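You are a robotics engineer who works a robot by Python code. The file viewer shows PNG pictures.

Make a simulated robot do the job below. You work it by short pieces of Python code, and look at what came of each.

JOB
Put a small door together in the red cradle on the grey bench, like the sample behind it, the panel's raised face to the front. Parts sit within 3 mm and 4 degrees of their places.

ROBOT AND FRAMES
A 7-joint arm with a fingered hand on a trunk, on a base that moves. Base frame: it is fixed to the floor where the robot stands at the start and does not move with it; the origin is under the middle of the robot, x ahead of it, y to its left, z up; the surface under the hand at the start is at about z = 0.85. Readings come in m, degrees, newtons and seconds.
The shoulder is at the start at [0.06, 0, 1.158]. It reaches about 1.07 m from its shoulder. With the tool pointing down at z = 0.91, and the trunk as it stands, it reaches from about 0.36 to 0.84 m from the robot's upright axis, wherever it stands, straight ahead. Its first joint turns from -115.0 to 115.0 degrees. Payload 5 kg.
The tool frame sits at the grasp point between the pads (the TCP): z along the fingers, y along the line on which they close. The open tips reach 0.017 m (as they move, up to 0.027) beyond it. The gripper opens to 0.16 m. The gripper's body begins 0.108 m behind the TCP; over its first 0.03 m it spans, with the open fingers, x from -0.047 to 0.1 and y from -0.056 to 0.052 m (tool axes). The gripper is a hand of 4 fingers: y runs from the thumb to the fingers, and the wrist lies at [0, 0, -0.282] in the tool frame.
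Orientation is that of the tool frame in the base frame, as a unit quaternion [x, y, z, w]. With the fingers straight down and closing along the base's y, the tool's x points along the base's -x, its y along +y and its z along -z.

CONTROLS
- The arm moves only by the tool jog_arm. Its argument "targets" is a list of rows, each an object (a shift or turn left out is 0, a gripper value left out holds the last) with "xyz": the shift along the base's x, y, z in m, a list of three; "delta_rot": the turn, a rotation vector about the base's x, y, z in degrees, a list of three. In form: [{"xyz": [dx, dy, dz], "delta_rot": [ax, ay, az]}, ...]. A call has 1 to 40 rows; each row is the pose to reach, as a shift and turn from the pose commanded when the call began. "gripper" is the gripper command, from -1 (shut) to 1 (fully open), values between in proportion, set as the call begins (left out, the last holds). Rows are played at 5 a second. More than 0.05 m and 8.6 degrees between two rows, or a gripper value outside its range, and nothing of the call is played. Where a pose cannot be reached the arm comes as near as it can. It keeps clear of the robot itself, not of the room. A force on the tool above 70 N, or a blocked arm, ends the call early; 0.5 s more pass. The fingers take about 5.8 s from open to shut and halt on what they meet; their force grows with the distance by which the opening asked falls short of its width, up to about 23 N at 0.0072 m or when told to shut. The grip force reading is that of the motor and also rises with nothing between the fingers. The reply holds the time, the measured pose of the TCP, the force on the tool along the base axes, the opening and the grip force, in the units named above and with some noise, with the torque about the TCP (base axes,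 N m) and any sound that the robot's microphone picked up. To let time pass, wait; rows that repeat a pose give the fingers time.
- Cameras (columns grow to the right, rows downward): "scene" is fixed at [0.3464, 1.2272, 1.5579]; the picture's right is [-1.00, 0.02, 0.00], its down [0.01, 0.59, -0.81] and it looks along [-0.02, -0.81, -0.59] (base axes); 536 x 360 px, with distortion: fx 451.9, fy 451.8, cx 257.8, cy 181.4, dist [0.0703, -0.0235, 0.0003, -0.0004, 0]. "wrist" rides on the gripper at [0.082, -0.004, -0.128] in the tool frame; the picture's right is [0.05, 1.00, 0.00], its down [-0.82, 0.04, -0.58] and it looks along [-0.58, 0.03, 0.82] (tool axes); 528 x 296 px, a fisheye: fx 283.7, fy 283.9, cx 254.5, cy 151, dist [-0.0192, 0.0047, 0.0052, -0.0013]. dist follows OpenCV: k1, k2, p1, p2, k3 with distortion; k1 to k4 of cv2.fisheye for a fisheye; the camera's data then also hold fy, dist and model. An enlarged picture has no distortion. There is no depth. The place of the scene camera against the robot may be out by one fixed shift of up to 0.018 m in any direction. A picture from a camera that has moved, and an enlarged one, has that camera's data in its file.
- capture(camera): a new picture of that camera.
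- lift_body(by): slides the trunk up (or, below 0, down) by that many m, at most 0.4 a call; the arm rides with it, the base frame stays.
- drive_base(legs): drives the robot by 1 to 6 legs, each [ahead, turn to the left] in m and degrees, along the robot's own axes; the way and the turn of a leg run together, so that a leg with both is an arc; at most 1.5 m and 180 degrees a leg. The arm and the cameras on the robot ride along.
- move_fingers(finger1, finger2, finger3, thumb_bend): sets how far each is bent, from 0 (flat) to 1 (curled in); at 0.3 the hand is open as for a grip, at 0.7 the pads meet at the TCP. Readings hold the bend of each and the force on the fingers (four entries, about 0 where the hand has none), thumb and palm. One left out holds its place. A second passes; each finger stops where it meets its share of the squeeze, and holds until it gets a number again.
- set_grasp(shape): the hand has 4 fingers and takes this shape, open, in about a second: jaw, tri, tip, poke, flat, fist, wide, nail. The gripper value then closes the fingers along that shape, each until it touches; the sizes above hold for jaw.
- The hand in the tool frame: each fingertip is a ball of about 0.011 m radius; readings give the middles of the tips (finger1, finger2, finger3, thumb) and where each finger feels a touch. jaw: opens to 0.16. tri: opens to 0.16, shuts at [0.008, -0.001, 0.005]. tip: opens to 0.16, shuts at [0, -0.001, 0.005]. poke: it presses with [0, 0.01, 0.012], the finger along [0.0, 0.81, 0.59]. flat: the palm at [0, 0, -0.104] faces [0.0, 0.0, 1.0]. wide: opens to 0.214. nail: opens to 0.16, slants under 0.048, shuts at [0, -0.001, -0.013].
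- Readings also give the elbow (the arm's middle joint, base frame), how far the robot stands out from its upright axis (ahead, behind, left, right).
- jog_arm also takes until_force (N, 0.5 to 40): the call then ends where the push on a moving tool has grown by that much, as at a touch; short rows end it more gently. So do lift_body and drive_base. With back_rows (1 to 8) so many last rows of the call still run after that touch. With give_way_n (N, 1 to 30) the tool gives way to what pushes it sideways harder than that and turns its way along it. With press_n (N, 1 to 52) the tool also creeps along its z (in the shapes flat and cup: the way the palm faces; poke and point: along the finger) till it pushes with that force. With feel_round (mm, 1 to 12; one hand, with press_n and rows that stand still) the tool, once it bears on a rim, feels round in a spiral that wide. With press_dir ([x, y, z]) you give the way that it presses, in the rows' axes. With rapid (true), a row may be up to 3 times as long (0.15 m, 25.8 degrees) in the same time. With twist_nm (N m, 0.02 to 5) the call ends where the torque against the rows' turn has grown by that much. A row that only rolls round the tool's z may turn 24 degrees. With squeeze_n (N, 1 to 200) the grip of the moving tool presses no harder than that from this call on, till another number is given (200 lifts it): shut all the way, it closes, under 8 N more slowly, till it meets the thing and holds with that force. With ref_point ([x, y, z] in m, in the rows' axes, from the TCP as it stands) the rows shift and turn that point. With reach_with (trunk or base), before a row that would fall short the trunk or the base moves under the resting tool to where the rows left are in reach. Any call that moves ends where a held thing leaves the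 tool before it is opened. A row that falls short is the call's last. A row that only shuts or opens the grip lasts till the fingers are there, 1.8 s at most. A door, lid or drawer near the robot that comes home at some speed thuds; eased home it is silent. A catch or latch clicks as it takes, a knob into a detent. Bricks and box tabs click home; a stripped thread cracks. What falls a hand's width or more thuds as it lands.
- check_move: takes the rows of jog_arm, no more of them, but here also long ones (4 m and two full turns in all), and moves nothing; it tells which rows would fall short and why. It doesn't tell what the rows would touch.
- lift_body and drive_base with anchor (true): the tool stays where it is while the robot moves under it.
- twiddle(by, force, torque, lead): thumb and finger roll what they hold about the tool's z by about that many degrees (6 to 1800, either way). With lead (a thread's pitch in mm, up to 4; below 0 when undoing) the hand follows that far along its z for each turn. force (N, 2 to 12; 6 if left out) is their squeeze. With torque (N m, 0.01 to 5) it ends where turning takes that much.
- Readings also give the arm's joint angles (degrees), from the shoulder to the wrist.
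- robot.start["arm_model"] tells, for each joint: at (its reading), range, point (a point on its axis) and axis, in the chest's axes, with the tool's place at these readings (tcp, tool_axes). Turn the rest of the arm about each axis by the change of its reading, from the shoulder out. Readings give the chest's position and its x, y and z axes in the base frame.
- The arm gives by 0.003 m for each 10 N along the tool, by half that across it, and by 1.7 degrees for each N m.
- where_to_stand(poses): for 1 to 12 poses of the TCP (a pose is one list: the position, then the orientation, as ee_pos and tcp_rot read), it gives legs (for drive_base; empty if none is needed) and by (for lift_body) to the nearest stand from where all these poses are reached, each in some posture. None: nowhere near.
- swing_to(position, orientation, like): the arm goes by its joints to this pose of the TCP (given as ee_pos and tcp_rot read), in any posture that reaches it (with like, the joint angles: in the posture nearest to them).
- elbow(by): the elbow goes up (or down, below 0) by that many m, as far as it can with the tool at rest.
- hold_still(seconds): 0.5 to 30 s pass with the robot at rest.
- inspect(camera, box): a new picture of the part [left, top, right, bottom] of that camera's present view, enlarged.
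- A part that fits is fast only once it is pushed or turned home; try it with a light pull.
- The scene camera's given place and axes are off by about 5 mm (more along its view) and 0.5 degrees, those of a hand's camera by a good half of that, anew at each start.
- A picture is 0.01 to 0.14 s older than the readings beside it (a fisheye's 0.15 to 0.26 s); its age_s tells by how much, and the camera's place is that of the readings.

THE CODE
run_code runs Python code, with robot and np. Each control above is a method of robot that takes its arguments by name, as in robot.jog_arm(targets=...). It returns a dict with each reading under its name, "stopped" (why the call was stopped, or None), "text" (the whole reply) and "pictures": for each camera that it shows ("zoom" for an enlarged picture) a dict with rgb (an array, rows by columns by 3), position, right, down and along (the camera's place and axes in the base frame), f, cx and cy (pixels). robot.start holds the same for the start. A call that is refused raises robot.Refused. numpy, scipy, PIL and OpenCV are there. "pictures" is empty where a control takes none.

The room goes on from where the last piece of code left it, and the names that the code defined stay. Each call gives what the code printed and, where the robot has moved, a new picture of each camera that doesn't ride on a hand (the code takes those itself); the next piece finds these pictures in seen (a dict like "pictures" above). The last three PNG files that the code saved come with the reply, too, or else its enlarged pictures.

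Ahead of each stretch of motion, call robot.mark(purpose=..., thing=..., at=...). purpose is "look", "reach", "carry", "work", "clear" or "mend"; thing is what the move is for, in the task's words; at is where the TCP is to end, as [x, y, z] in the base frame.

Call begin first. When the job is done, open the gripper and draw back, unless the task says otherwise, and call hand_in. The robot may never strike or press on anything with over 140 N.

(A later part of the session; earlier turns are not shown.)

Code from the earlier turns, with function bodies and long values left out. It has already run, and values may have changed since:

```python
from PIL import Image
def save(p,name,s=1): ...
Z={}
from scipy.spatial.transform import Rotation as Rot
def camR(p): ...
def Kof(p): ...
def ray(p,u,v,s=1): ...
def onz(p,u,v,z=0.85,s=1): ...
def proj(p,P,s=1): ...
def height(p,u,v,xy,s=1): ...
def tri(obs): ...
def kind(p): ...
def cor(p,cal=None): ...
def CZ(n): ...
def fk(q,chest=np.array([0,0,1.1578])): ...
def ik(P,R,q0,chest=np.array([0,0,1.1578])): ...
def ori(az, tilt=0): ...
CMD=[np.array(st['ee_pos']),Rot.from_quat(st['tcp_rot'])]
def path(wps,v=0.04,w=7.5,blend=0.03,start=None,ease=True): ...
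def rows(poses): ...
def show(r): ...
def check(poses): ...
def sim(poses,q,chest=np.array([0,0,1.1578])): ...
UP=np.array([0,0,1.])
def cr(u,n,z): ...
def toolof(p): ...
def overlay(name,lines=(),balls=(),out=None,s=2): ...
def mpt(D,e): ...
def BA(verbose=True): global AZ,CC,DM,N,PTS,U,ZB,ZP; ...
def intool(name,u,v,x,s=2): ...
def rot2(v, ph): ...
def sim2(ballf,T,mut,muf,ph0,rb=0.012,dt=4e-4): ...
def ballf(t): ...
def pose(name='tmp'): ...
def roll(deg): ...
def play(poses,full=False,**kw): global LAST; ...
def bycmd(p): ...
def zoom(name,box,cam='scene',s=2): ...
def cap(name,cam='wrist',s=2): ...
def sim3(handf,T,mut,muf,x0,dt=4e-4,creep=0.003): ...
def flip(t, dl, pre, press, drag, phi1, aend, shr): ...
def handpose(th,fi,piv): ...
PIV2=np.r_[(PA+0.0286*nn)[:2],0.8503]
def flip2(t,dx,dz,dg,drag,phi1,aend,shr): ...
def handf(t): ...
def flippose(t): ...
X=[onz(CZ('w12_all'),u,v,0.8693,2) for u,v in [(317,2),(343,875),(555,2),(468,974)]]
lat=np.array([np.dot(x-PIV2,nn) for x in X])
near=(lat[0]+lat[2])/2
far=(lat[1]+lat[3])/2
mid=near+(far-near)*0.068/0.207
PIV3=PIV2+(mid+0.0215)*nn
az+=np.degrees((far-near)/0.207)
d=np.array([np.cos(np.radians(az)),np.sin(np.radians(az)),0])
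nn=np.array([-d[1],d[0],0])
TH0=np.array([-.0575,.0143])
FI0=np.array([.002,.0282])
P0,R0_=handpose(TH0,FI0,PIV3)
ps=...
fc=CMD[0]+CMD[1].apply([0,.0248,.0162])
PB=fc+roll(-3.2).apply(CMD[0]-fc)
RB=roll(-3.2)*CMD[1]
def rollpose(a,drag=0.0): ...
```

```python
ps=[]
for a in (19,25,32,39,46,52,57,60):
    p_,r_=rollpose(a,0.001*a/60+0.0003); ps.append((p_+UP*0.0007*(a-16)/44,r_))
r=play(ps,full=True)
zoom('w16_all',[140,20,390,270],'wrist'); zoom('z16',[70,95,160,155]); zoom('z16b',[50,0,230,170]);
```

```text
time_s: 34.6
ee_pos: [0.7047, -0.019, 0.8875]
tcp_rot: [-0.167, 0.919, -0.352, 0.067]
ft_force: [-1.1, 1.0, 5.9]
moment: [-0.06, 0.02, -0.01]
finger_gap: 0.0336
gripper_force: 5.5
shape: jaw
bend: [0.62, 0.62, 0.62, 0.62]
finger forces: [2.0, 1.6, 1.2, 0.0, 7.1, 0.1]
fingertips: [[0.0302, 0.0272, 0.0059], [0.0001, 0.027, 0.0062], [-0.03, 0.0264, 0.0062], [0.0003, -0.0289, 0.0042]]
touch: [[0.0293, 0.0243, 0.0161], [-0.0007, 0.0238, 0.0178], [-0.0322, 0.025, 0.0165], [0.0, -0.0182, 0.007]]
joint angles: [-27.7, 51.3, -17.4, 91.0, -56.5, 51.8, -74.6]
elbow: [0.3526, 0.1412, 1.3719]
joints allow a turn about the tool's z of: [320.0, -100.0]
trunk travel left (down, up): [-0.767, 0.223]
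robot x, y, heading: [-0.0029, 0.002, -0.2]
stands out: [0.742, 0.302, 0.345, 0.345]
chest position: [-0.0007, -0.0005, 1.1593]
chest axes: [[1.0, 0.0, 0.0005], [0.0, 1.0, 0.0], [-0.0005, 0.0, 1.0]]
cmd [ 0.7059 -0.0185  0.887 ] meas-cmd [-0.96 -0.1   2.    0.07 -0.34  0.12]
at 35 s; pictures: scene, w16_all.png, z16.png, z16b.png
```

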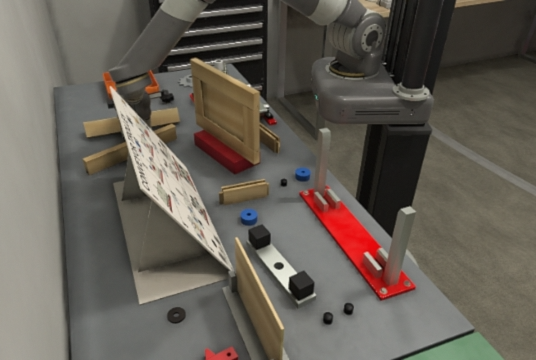

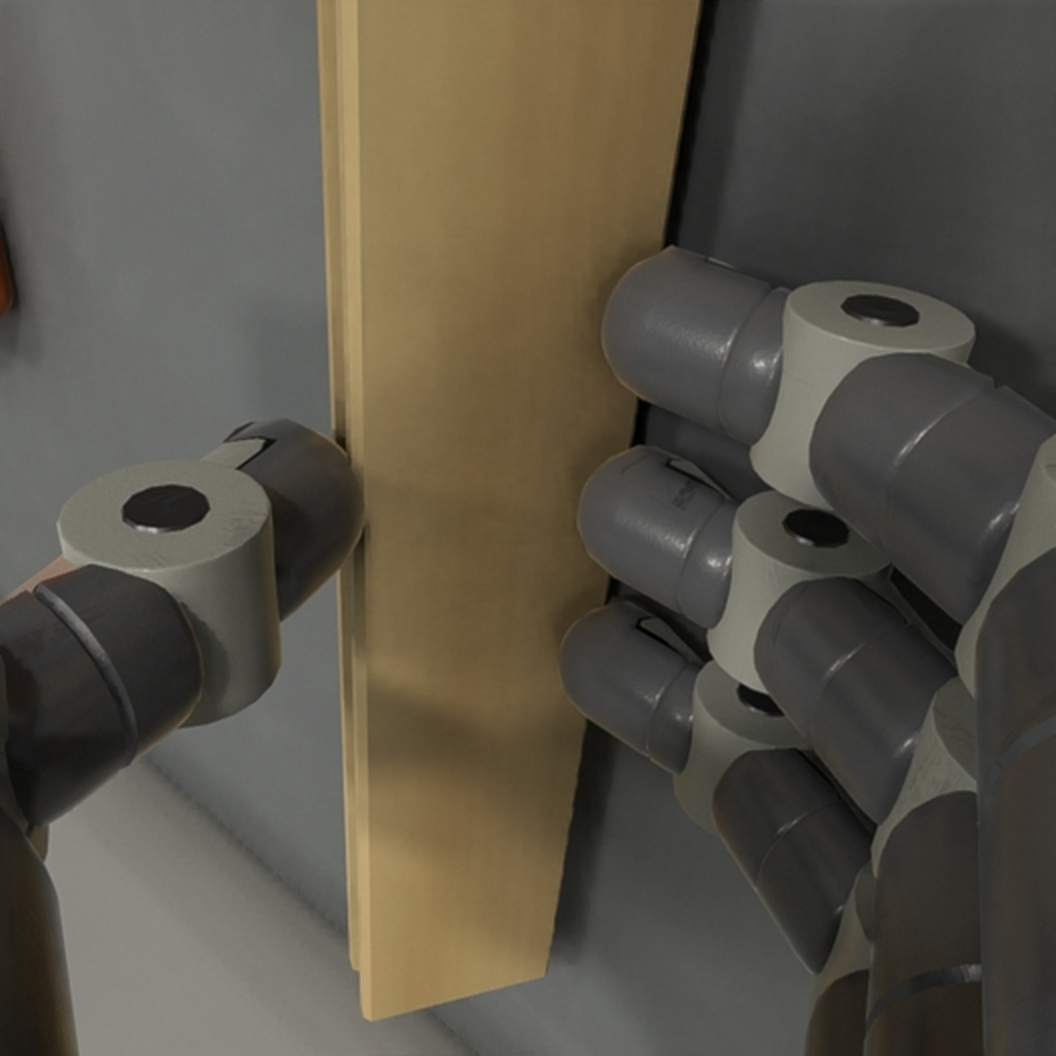

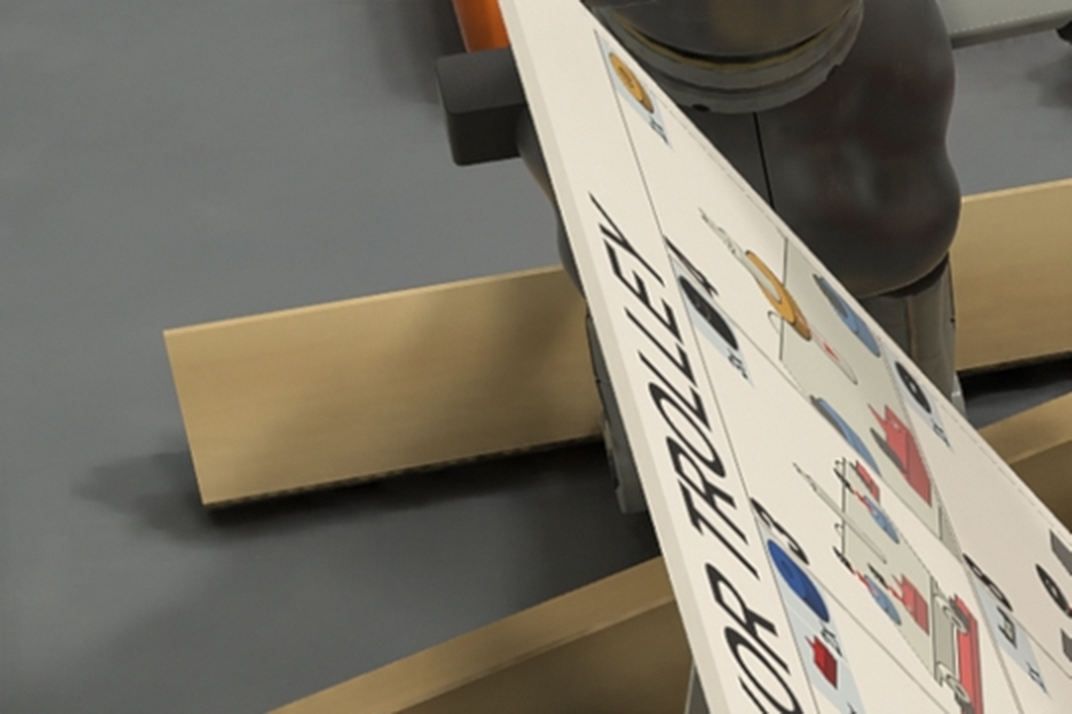

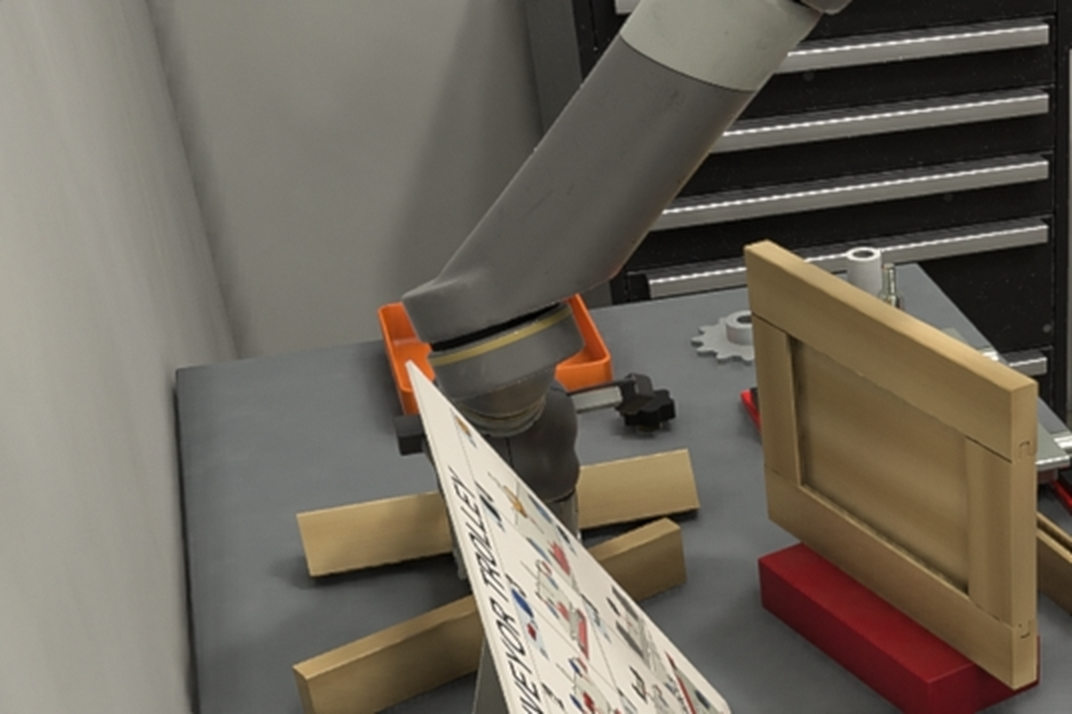

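```python
a0=np.radians(72.5); R0=0.0585; ps=[]
for f in [.1,.28,.48,.68,.86,1]:
    a=a0+(np.radians(90)-a0)*f; b=R0*np.array([np.cos(a0)-np.cos(a),np.sin(a)-np.sin(a0)])+[0.001*f,-0.0004*f]
    ps.append((CMD[0]+nn*b[0]+UP*b[1],CMD[1]))
r=robot.move_fingers(finger1=0.603,finger2=0.603,finger3=0.603); LAST=r; show(r); print(r.get('touch'))
if r['finger forces'][4]>0.25: r=play(ps,full=True)
zoom('w17_all',[140,20,390,270],'wrist'); zoom('z17',[70,95,160,155]);
```

```text
{'stopped': None, 'time_s': 35.8, 'ee_pos': [0.7044, -0.0181, 0.8881], 'tcp_rot': [-0.167, 0.918, -0.354, 0.067], 'ft_force': [0.8, 0.4, 3.6], 'moment': [0.04, 0.03, 0.0], 'finger_gap': 0.0538, 'gripper_force': 2.2, 'bend': [0.6, 0.61, 0.61, 0.61], 'finger forces': [0.0, 0.8, 0.7, 0.0, 3.0, 0.0], 'fingertips': [[0.0294, 0.0313, 0.0052], [-0.0003, 0.029, 0.0062], [-0.03, 0.0287, 0.0054], [0.0006, -0.0309, 0.0039]], 'joint angles': [-27.8, 51.4, -17.5, 91.1, -56.6, 51.7, -74.3], 'elbow': [0.3542, 0.1428, 1.3683], 'chest position': [-0.0003, -0.0003, 1.1593]}
[None, [0.0008, 0.0244, 0.0145], [-0.0298, 0.0244, 0.0154], [-0.0001, -0.0208, 0.0069]]
CMD reset
time_s: 36.8
ee_pos: [0.7038, -0.0114, 0.8898]
tcp_rot: [-0.166, 0.918, -0.354, 0.066]
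ft_force: [-0.6, -0.1, 0.1]
moment: [0.04, 0.0, -0.02]
finger_gap: 0.0545
gripper_force: 0.5
shape: fingers
bend: [0.6, 0.61, 0.61, 0.61]
finger forces: [0.0, 0.0, 0.0, 0.0, 0.0, 0.0]
fingertips: [[0.0294, 0.0313, 0.0052], [-0.0003, 0.029, 0.0062], [-0.03, 0.0287, 0.0054], [-0.0009, -0.0318, 0.0048]]
joint angles: [-28.4, 51.3, -17.3, 91.0, -56.5, 52.5, -74.3]
elbow: [0.3508, 0.1412, 1.3689]
joints allow a turn about the tool's z of: [320.0, -100.0]
trunk travel left (down, up): [-0.767, 0.223]
robot x, y, heading: [-0.0029, 0.002, -0.2]
stands out: [0.74, 0.302, 0.345, 0.345]
chest position: [-0.0003, -0.0003, 1.1593]
chest axes: [[1.0, -0.0001, 0.0001], [0.0001, 1.0, -0.0001], [-0.0001, 0.0001, 1.0]]
stopped in row 4: the held thing left the tool; the commanded pose is now the measured one
cmd [ 0.7043 -0.0113  0.8895] meas-cmd [0. 0. 0. 0. 0. 0.]
at 37 s; pictures: scene, w17_all.png, z17.png
```

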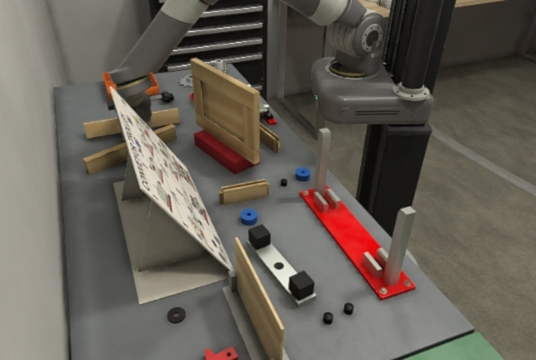

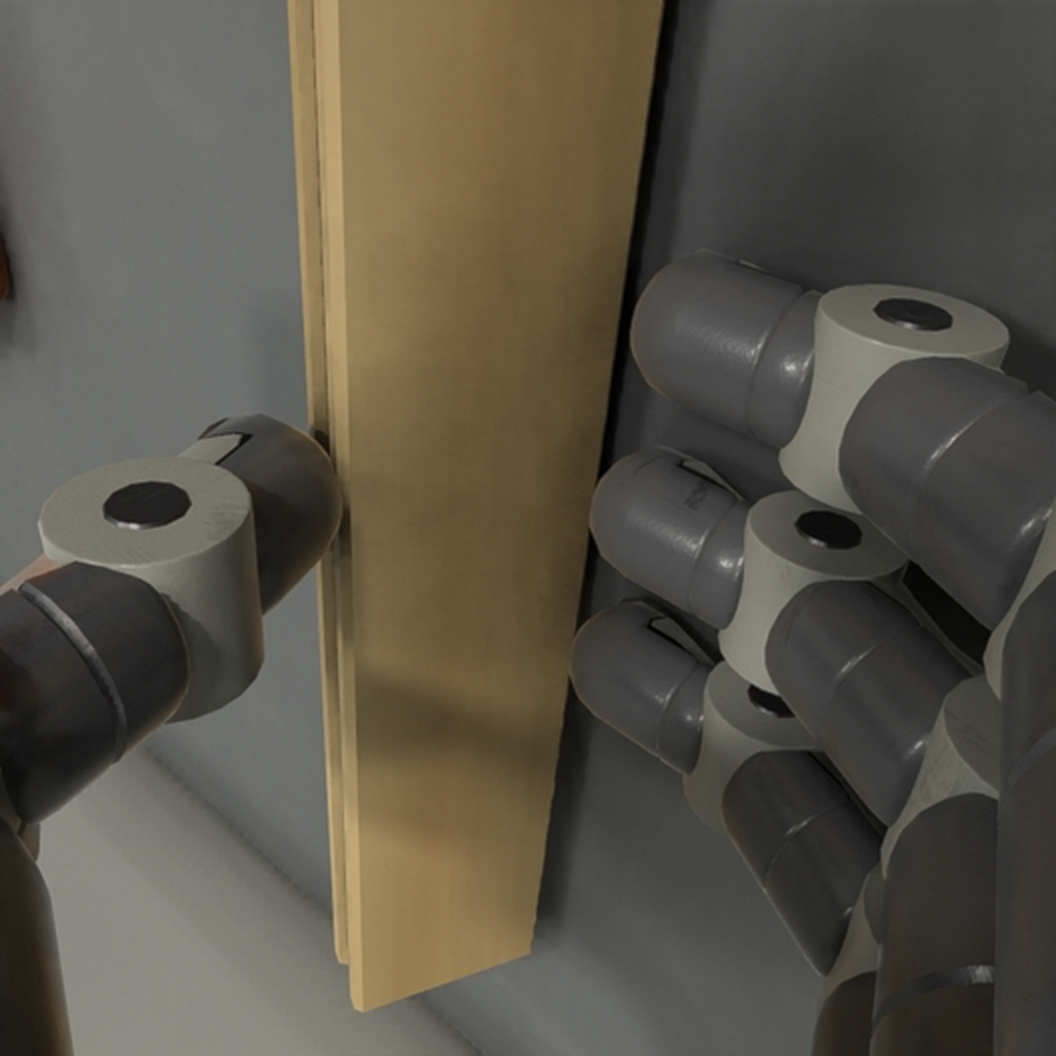

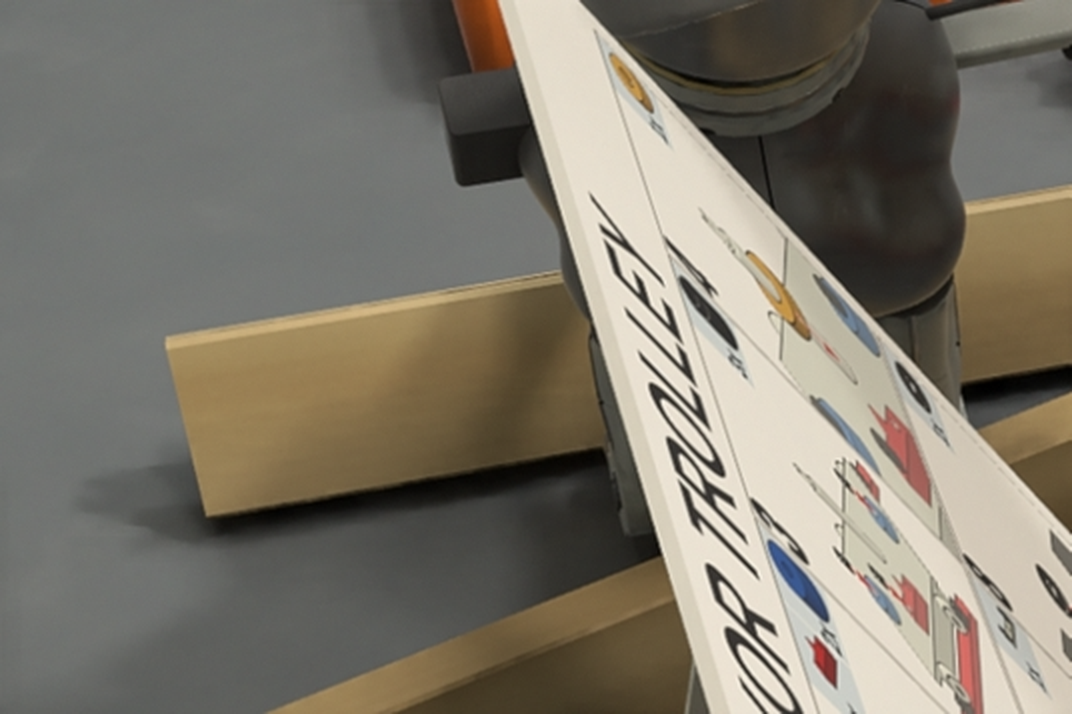

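```python
ps=[(CMD[0]+nn*a+UP*b,CMD[1]) for a,b in [(.002,-.0002),(.005,-.0001),(.009,.0001),(.013,.0002),(.016,.0002)]]
r=play(ps,full=True)
zoom('w18_all',[140,20,390,270],'wrist'); zoom('z18',[70,95,160,155]);
```

```text
time_s: 38.2
ee_pos: [0.6981, 0.0036, 0.8901]
tcp_rot: [-0.167, 0.918, -0.353, 0.066]
ft_force: [-0.2, -0.4, 0.3]
moment: [-0.03, 0.0, 0.02]
finger_gap: 0.0543
gripper_force: 0.4
shape: fingers
bend: [0.6, 0.61, 0.61, 0.61]
finger forces: [0.1, 0.1, 0.0, 0.0, 1.0, 0.1]
fingertips: [[0.0294, 0.0313, 0.0052], [-0.0003, 0.029, 0.0062], [-0.03, 0.0287, 0.0054], [-0.0009, -0.0318, 0.0048]]
touch: [-, -, -, [0.0, -0.024, 0.0136]]
joint angles: [-29.7, 51.1, -17.0, 91.3, -56.5, 53.5, -73.7]
elbow: [0.3503, 0.1502, 1.3747]
joints allow a turn about the tool's z of: [320.0, -100.0]
trunk travel left (down, up): [-0.767, 0.223]
robot x, y, heading: [-0.0029, 0.002, -0.2]
stands out: [0.735, 0.302, 0.345, 0.345]
chest position: [-0.0002, -0.0003, 1.1593]
chest axes: [[1.0, 0.0, 0.0], [0.0, 1.0, -0.0002], [0.0, 0.0002, 1.0]]
cmd [0.6987 0.0037 0.8897] meas-cmd [-0.26 -0.19  0.11 -0.   -0.03 -0.07]
at 38 s; pictures: scene, w18_all.png, z18.png
```

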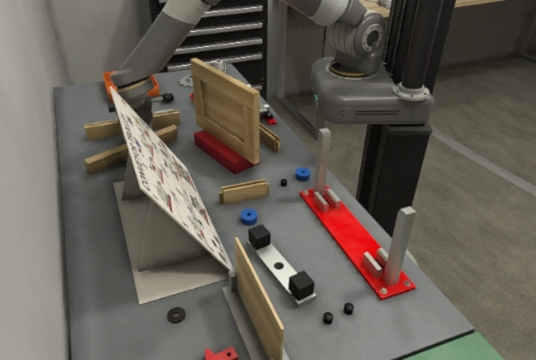

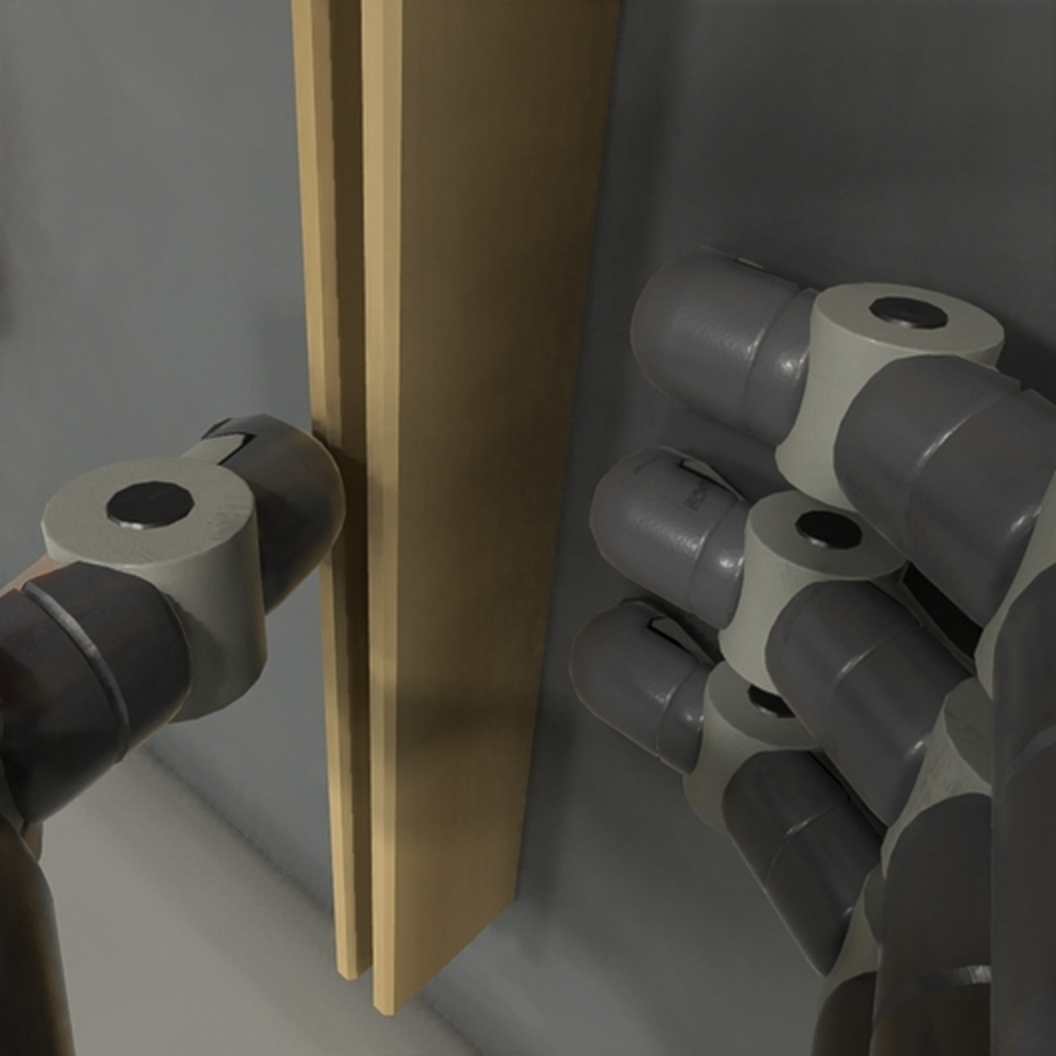

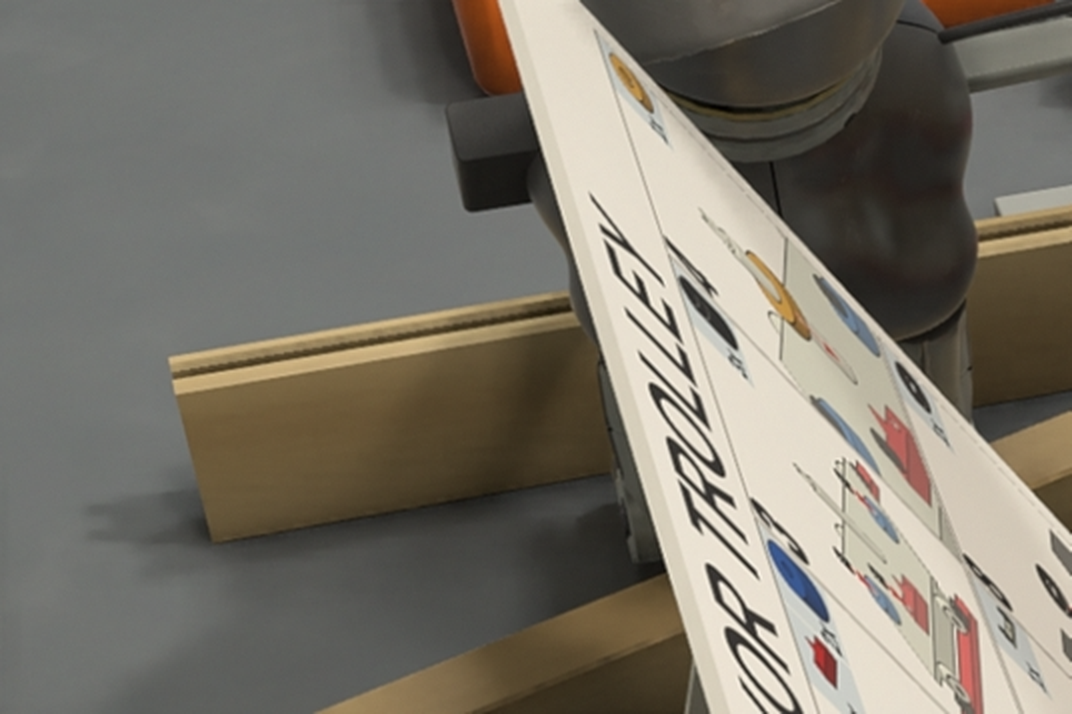

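```python
zoom('z18b',[70,95,200,185]); zoom('z18c',[50,0,230,170]); cap('w18');
```

```text
at 38 s; pictures: z18b.png, z18c.png, w18.png
```

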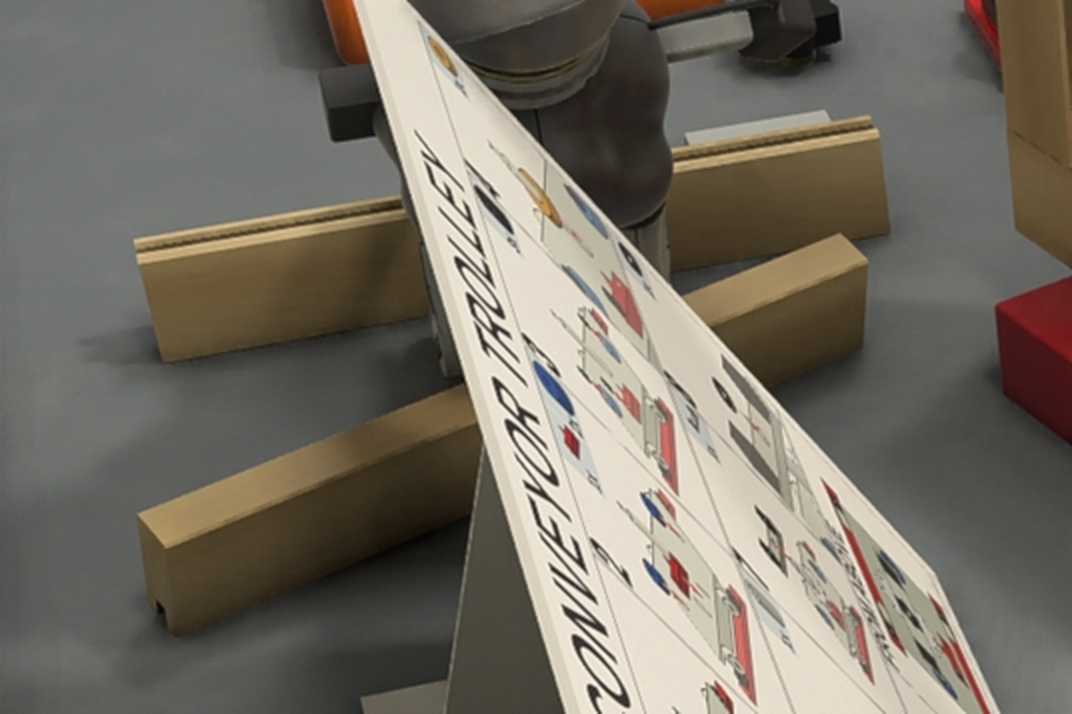

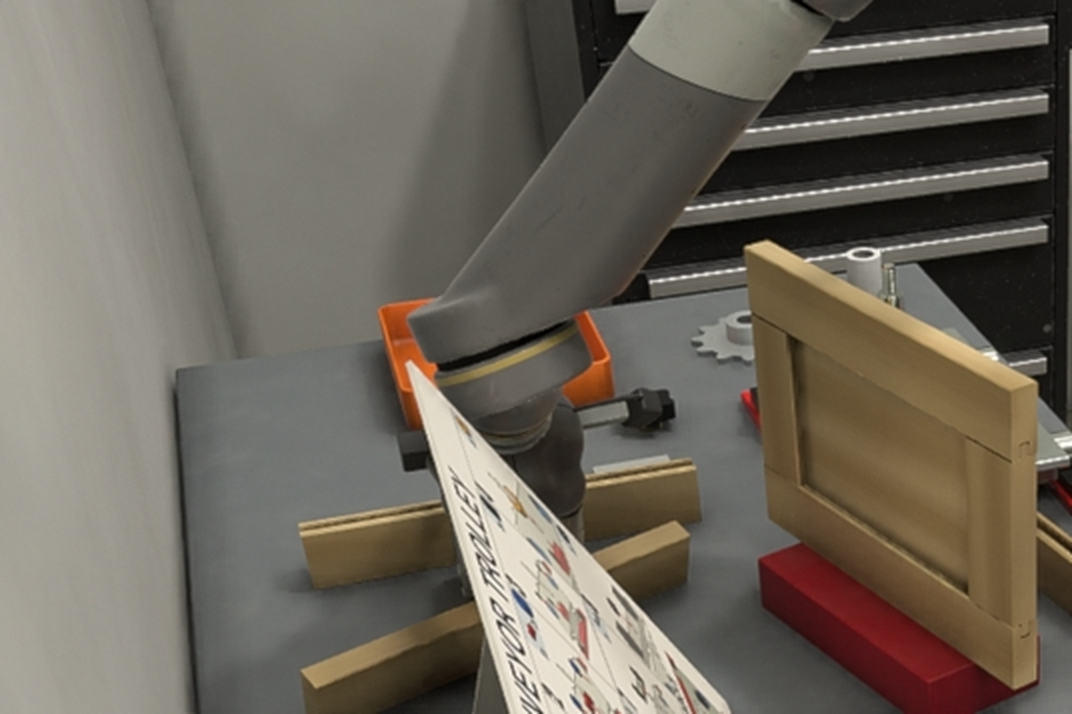

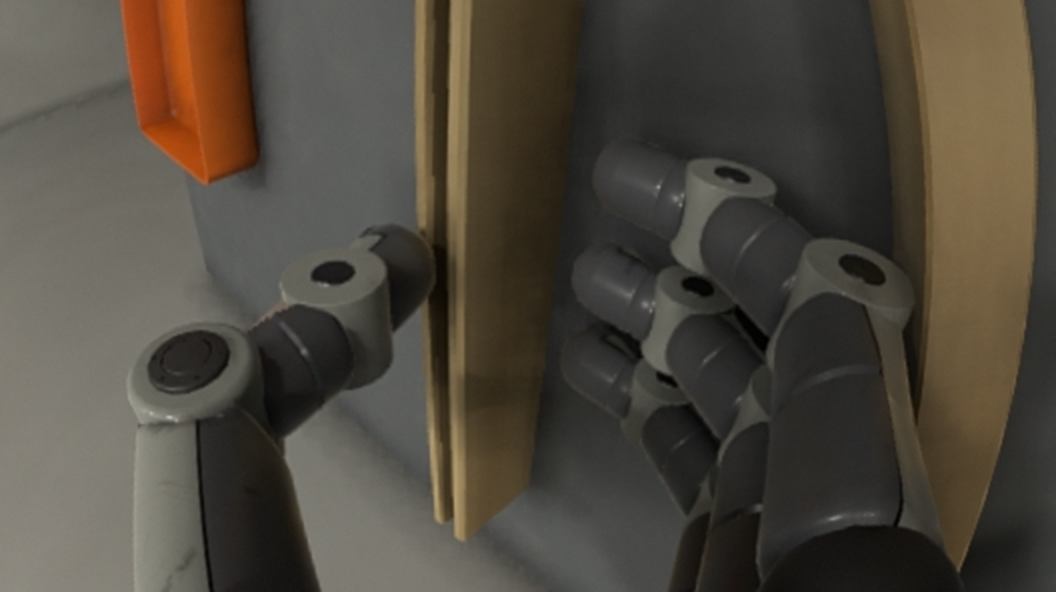

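```python
c0=CMD[0].copy(); r0=CMD[1]
ps=[(c0+nn*a+UP*b,r0) for a,b in [(0,.0015),(-.001,.003),(-.003,.004),(-.0055,.0045),(-.008,.005),(-.011,.005)]]
H1=np.r_[(c0-0.0205*nn)[:2],0.905]
ps+=path([(H1,ori(180+az))],v=0.01,w=7,start=ps[-1])
r=play(ps,full=True)
zoom('w19_all',[140,20,390,270],'wrist'); zoom('z19',[70,95,200,185]);
```

```text
time_s: 41.5
ee_pos: [0.7047, -0.015, 0.9046]
tcp_rot: [-0.18, 0.984, -0.001, -0.002]
ft_force: [0.2, 0.5, 0.9]
moment: [-0.03, 0.07, -0.01]
finger_gap: 0.0542
gripper_force: 0.1
shape: fingers
bend: [0.6, 0.6, 0.6, 0.61]
finger forces: [0.0, 0.0, 0.1, 0.0, 0.0, 0.1]
fingertips: [[0.0297, 0.0311, 0.007], [-0.0001, 0.0311, 0.0066], [-0.0299, 0.0315, 0.0057], [0.0003, -0.0305, 0.0053]]
joint angles: [8.3, 47.4, 11.0, 80.5, -27.1, 62.2, -122.1]
elbow: [0.3695, -0.0349, 1.391]
joints allow a turn about the tool's z of: [360.0, -60.0]
trunk travel left (down, up): [-0.767, 0.223]
robot x, y, heading: [-0.0029, 0.002, -0.2]
stands out: [0.761, 0.302, 0.345, 0.345]
chest position: [-0.0001, -0.0003, 1.1593]
chest axes: [[1.0, 0.0, 0.0], [0.0, 1.0, -0.0002], [0.0, 0.0002, 1.0]]
cmd [ 0.7059 -0.0155  0.905 ] meas-cmd [-1.67  0.53 -0.5   0.14  0.18 -0.13]
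at 41 s; pictures: scene, w19_all.png, z19.png
```

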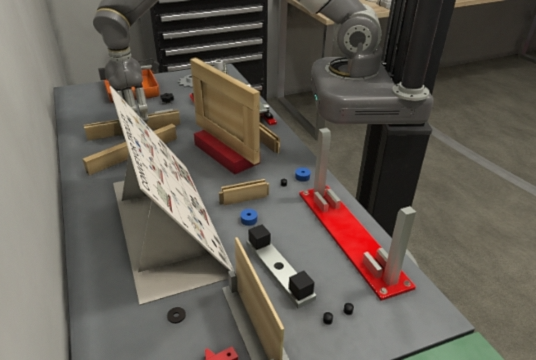

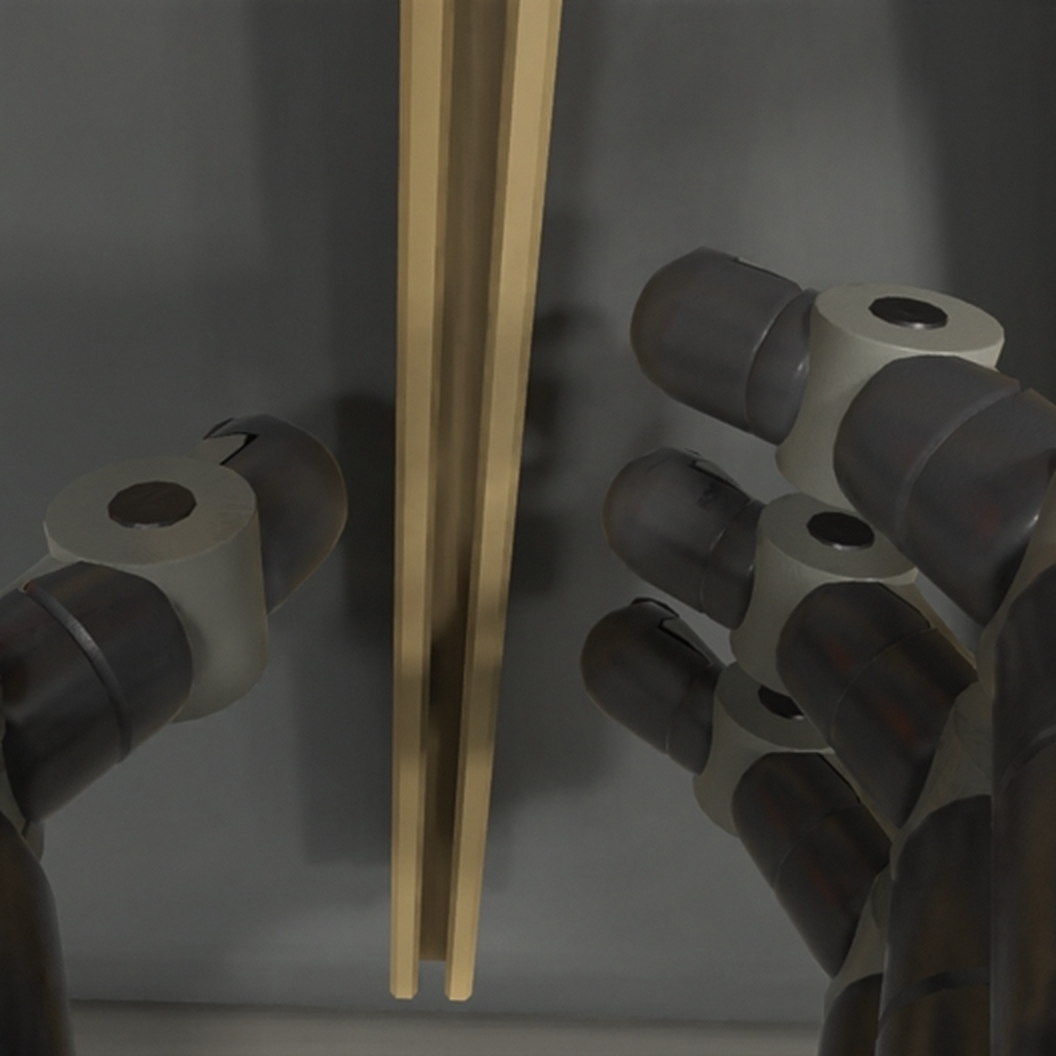

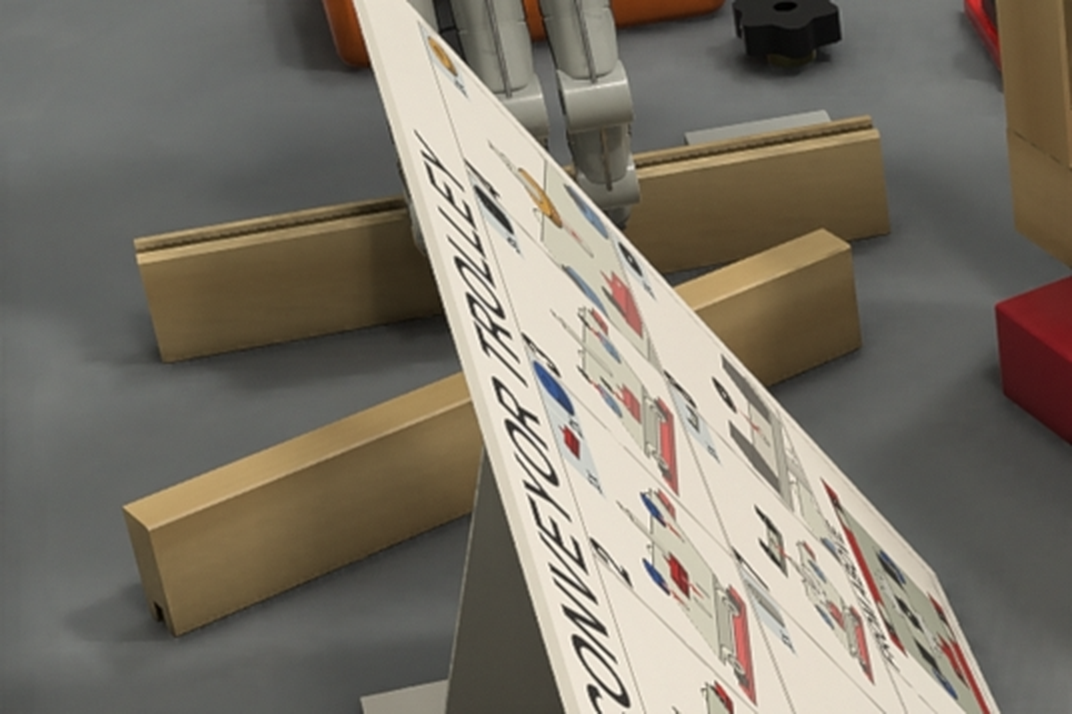

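```python
GR=Rot.from_euler('x',-2.9,degrees=True)
X=[onz(CZ('w19_all'),u,v,0.8503+0.0435,2) for u,v in [(400,2),(562,2),(389,994),(473,996)]]
a=(X[2]+X[3])/2; b=(X[0]+X[1])/2; print(np.linalg.norm(X[0]-X[1]),np.linalg.norm(X[2]-X[3]))
d=(a-b)/np.linalg.norm(a-b); az=np.degrees(np.arctan2(d[1],d[0])); nn=np.array([-d[1],d[0],0]); c=a-d*0.14; print(c,az)
G=np.r_[c[:2],0.879]
robot.mark(purpose='reach',thing='lower long bar of the door',at=[float(x) for x in G])
r=play(path([(G,ori(180+az)*GR)],v=0.015),gripper=-1+2*0.032/0.16)
r=play([tuple(CMD)],gripper=-1,squeeze_n=10,full=True)
zoom('w20_all',[140,20,390,270],'wrist')
robot.mark(purpose='carry',thing='lower long bar of the door',at=[float(x) for x in cr(0,0,0.889)])
r=play([(G+UP*h,CMD[1]) for h in (.002,.004,.006)],full=True)
zoom('w21_all',[140,20,390,270],'wrist'); zoom('z21',[70,95,160,155]);
```

```text
0.019203194656299705 0.01990170932339108
[ 0.7071 -0.0176  0.8938] 20.466105757122154
{'stopped': None, 'time_s': 42.7, 'ee_pos': [0.7074, -0.0163, 0.8778], 'tcp_rot': [-0.179, 0.984, 0.025, -0.004], 'ft_force': [0.0, 0.1, 0.3], 'moment': [0.02, 0.02, 0.02], 'finger_gap': 0.0336, 'gripper_force': 0.1, 'bend': [0.62, 0.62, 0.62, 0.62], 'finger forces': [0.1, 0.0, 0.0, 0.0, 0.0, 0.1], 'fingertips': [[0.0305, 0.0264, 0.0056], [0.0003, 0.0274, 0.0051], [-0.0295, 0.027, 0.006], [-0.0002, -0.0294, 0.0039]], 'joint angles': [10.6, 50.6, 12.5, 79.0, -25.3, 61.3, -124.3], 'elbow': [0.3815, -0.051, 1.3741], 'chest position': [-0.0002, -0.0004, 1.1593]}
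cmd [ 0.7071 -0.0176  0.879 ] meas-cmd [ 0.29  0.02 -0.04  0.08 -0.11 -0.16]
time_s: 44.4
ee_pos: [0.7076, -0.0167, 0.8776]
tcp_rot: [-0.178, 0.984, 0.025, -0.005]
ft_force: [0.1, 0.3, 0.0]
mean force: [-0.21, 0.15, 0.17]
moment: [-0.01, 0.05, 0.02]
finger_gap: 0.0162
gripper_force: 10.2
shape: jaw
bend: [0.67, 0.67, 0.67, 0.65]
finger forces: [3.9, 1.8, 3.1, 0.0, 9.1, 0.1]
fingertips: [[0.0301, 0.0172, 0.0066], [-0.0001, 0.017, 0.0056], [-0.0304, 0.0164, 0.0056], [-0.0006, -0.0219, 0.0045]]
touch: [[0.0297, 0.0082, 0.0061], [0.0004, 0.008, 0.0054], [-0.0294, 0.008, 0.0057], [0.0, -0.011, 0.004]]
joint angles: [10.6, 50.7, 12.5, 78.9, -25.3, 61.4, -124.3]
elbow: [0.3802, -0.0493, 1.3729]
joints allow a turn about the tool's z of: [360.0, -60.0]
trunk travel left (down, up): [-0.767, 0.223]
robot x, y, heading: [-0.0029, 0.002, -0.2]
stands out: [0.767, 0.302, 0.345, 0.345]
chest position: [-0.0001, -0.0004, 1.1593]
chest axes: [[1.0, 0.0, -0.0001], [0.0, 1.0, 0.0], [0.0001, 0.0, 1.0]]
cmd [ 0.7071 -0.0176  0.879 ] meas-cmd [ 0.49 -0.38 -0.28  0.06 -0.03 -0.07]
time_s: 45.5
ee_pos: [0.7068, -0.0166, 0.8831]
tcp_rot: [-0.178, 0.984, 0.025, -0.004]
ft_force: [-0.7, 0.1, -1.9]
moment: [0.01, 0.04, -0.03]
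finger_gap: 0.016
gripper_force: 10.6
shape: jaw
bend: [0.67, 0.67, 0.67, 0.65]
finger forces: [3.5, 1.8, 3.1, 0.1, 8.4, 0.0]
fingertips: [[0.0301, 0.0172, 0.0066], [-0.0001, 0.017, 0.0056], [-0.0304, 0.0164, 0.0056], [-0.0006, -0.0219, 0.0045]]
touch: [[0.0303, 0.0083, 0.0054], [0.0004, 0.0071, 0.0054], [-0.0298, 0.0079, 0.0057], [-0.0005, -0.0107, 0.003]]
joint angles: [10.7, 50.1, 12.6, 79.2, -25.4, 61.7, -124.4]
elbow: [0.3783, -0.0519, 1.3783]
joints allow a turn about the tool's z of: [360.0, -60.0]
trunk travel left (down, up): [-0.767, 0.223]
robot x, y, heading: [-0.0029, 0.002, -0.2]
stands out: [0.766, 0.302, 0.345, 0.345]
chest position: [-0.0, -0.0005, 1.1593]
chest axes: [[1.0, 0.0, -0.0002], [0.0, 1.0, 0.0], [0.0002, 0.0, 1.0]]
cmd [ 0.7071 -0.0176  0.885 ] meas-cmd [-0.64  0.47 -1.94  0.03 -0.11 -0.07]
at 45 s; pictures: scene, w20_all.png, w21_all.png, z21.png
```

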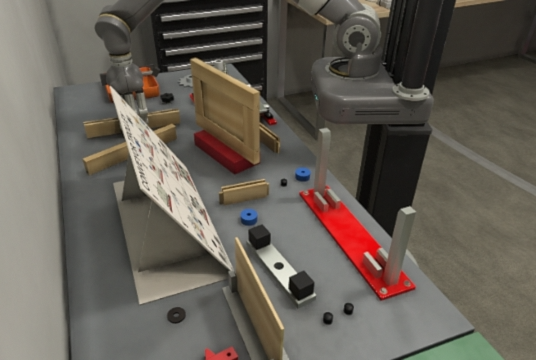

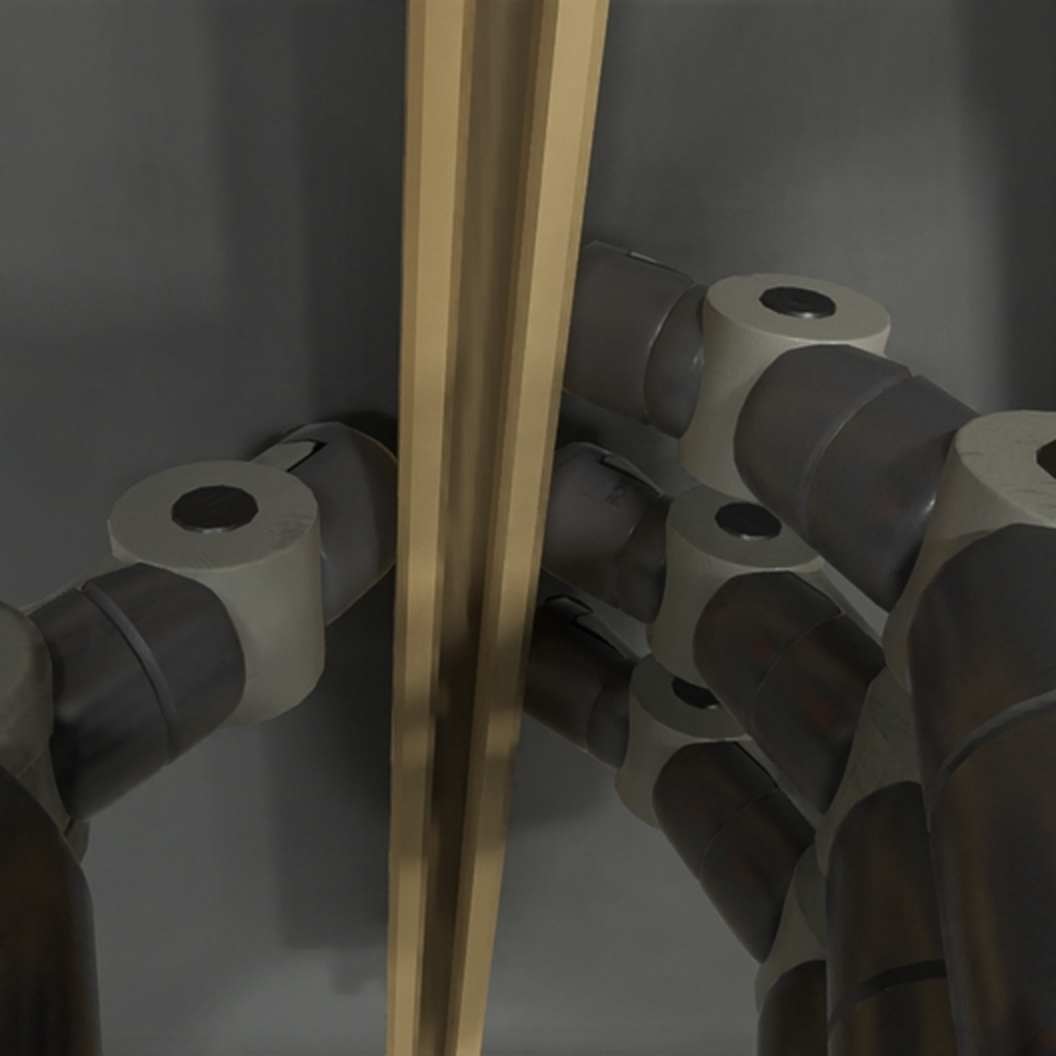

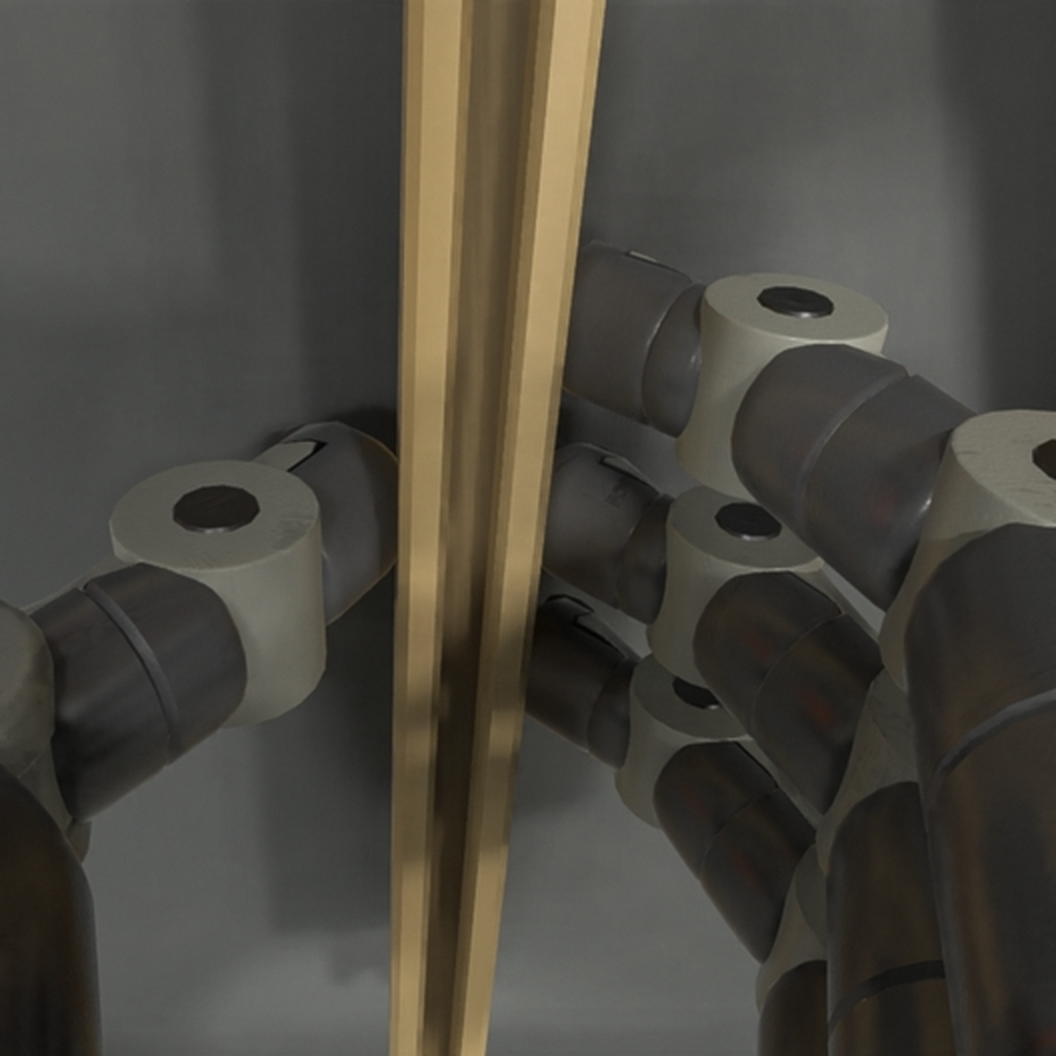

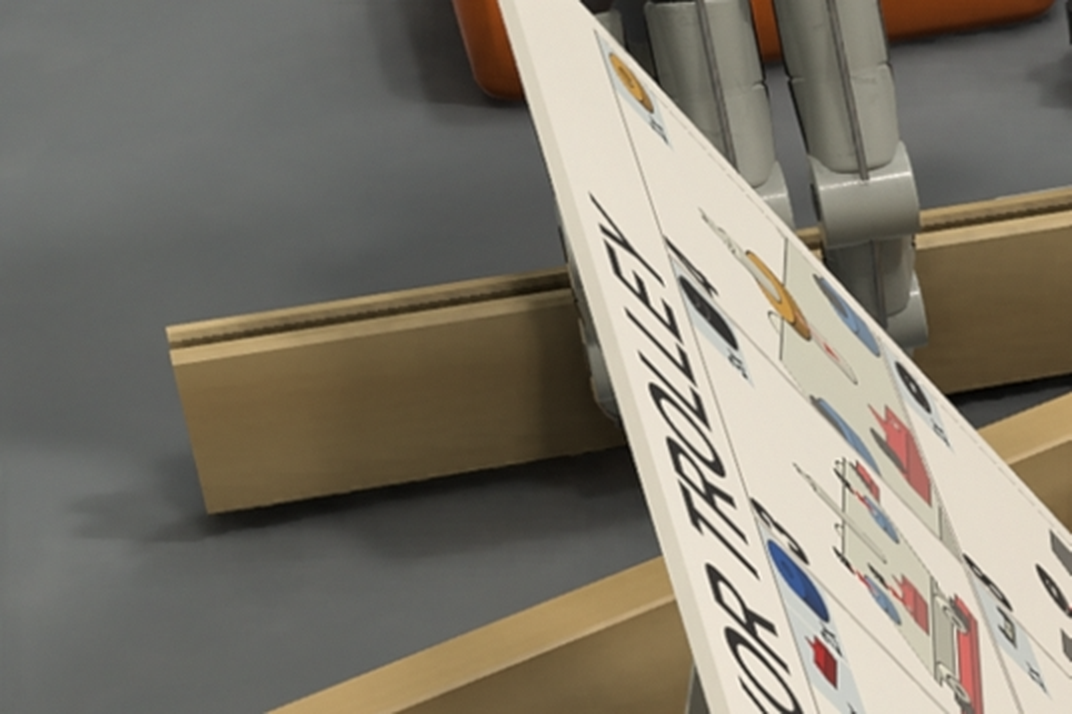

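```python
r=robot.hold_still(seconds=1.5); LAST=r; print(r['text'])
zoom('w22_all',[140,20,390,270],'wrist')
a=np.asarray(Z['w21_all']['rgb']).astype(float); b=np.asarray(Z['w22_all']['rgb']).astype(float)
Image.fromarray(np.clip(128+3*(a-b),0,255).astype(np.uint8)).resize((1056,1056)).save('diff.png')
```

```text
time_s: 47.0
ee_pos: [0.7069, -0.0165, 0.883]
tcp_rot: [-0.179, 0.984, 0.025, -0.004]
ft_force: [0.7, -0.6, -1.3]
mean force: [-0.08, 0.2, -1.65]
moment: [0.03, -0.03, -0.02]
finger_gap: 0.0163
gripper_force: 9.9
shape: jaw
bend: [0.67, 0.67, 0.67, 0.65]
finger forces: [4.2, 1.7, 3.3, 0.0, 9.1, 0.1]
fingertips: [[0.03, 0.0164, 0.006], [-0.0001, 0.017, 0.0056], [-0.0306, 0.0162, 0.0058], [-0.0006, -0.0219, 0.0045]]
touch: [[0.0299, 0.0088, 0.0053], [0.0002, 0.0078, 0.0048], [-0.03, 0.0079, 0.0059], [-0.001, -0.0114, 0.0045]]
joint angles: [10.7, 50.1, 12.6, 79.1, -25.4, 61.7, -124.4]
elbow: [0.3783, -0.0519, 1.3783]
trunk travel left (down, up): [-0.767, 0.223]
robot x, y, heading: [-0.0029, 0.002, -0.2]
stands out: [0.766, 0.302, 0.345, 0.345]
chest position: [-0.0, -0.0005, 1.1593]
chest axes: [[1.0, 0.0, -0.0002], [0.0, 1.0, 0.0], [0.0002, 0.0, 1.0]]
at 47 s; pictures: scene, w22_all.png, diff.png
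```

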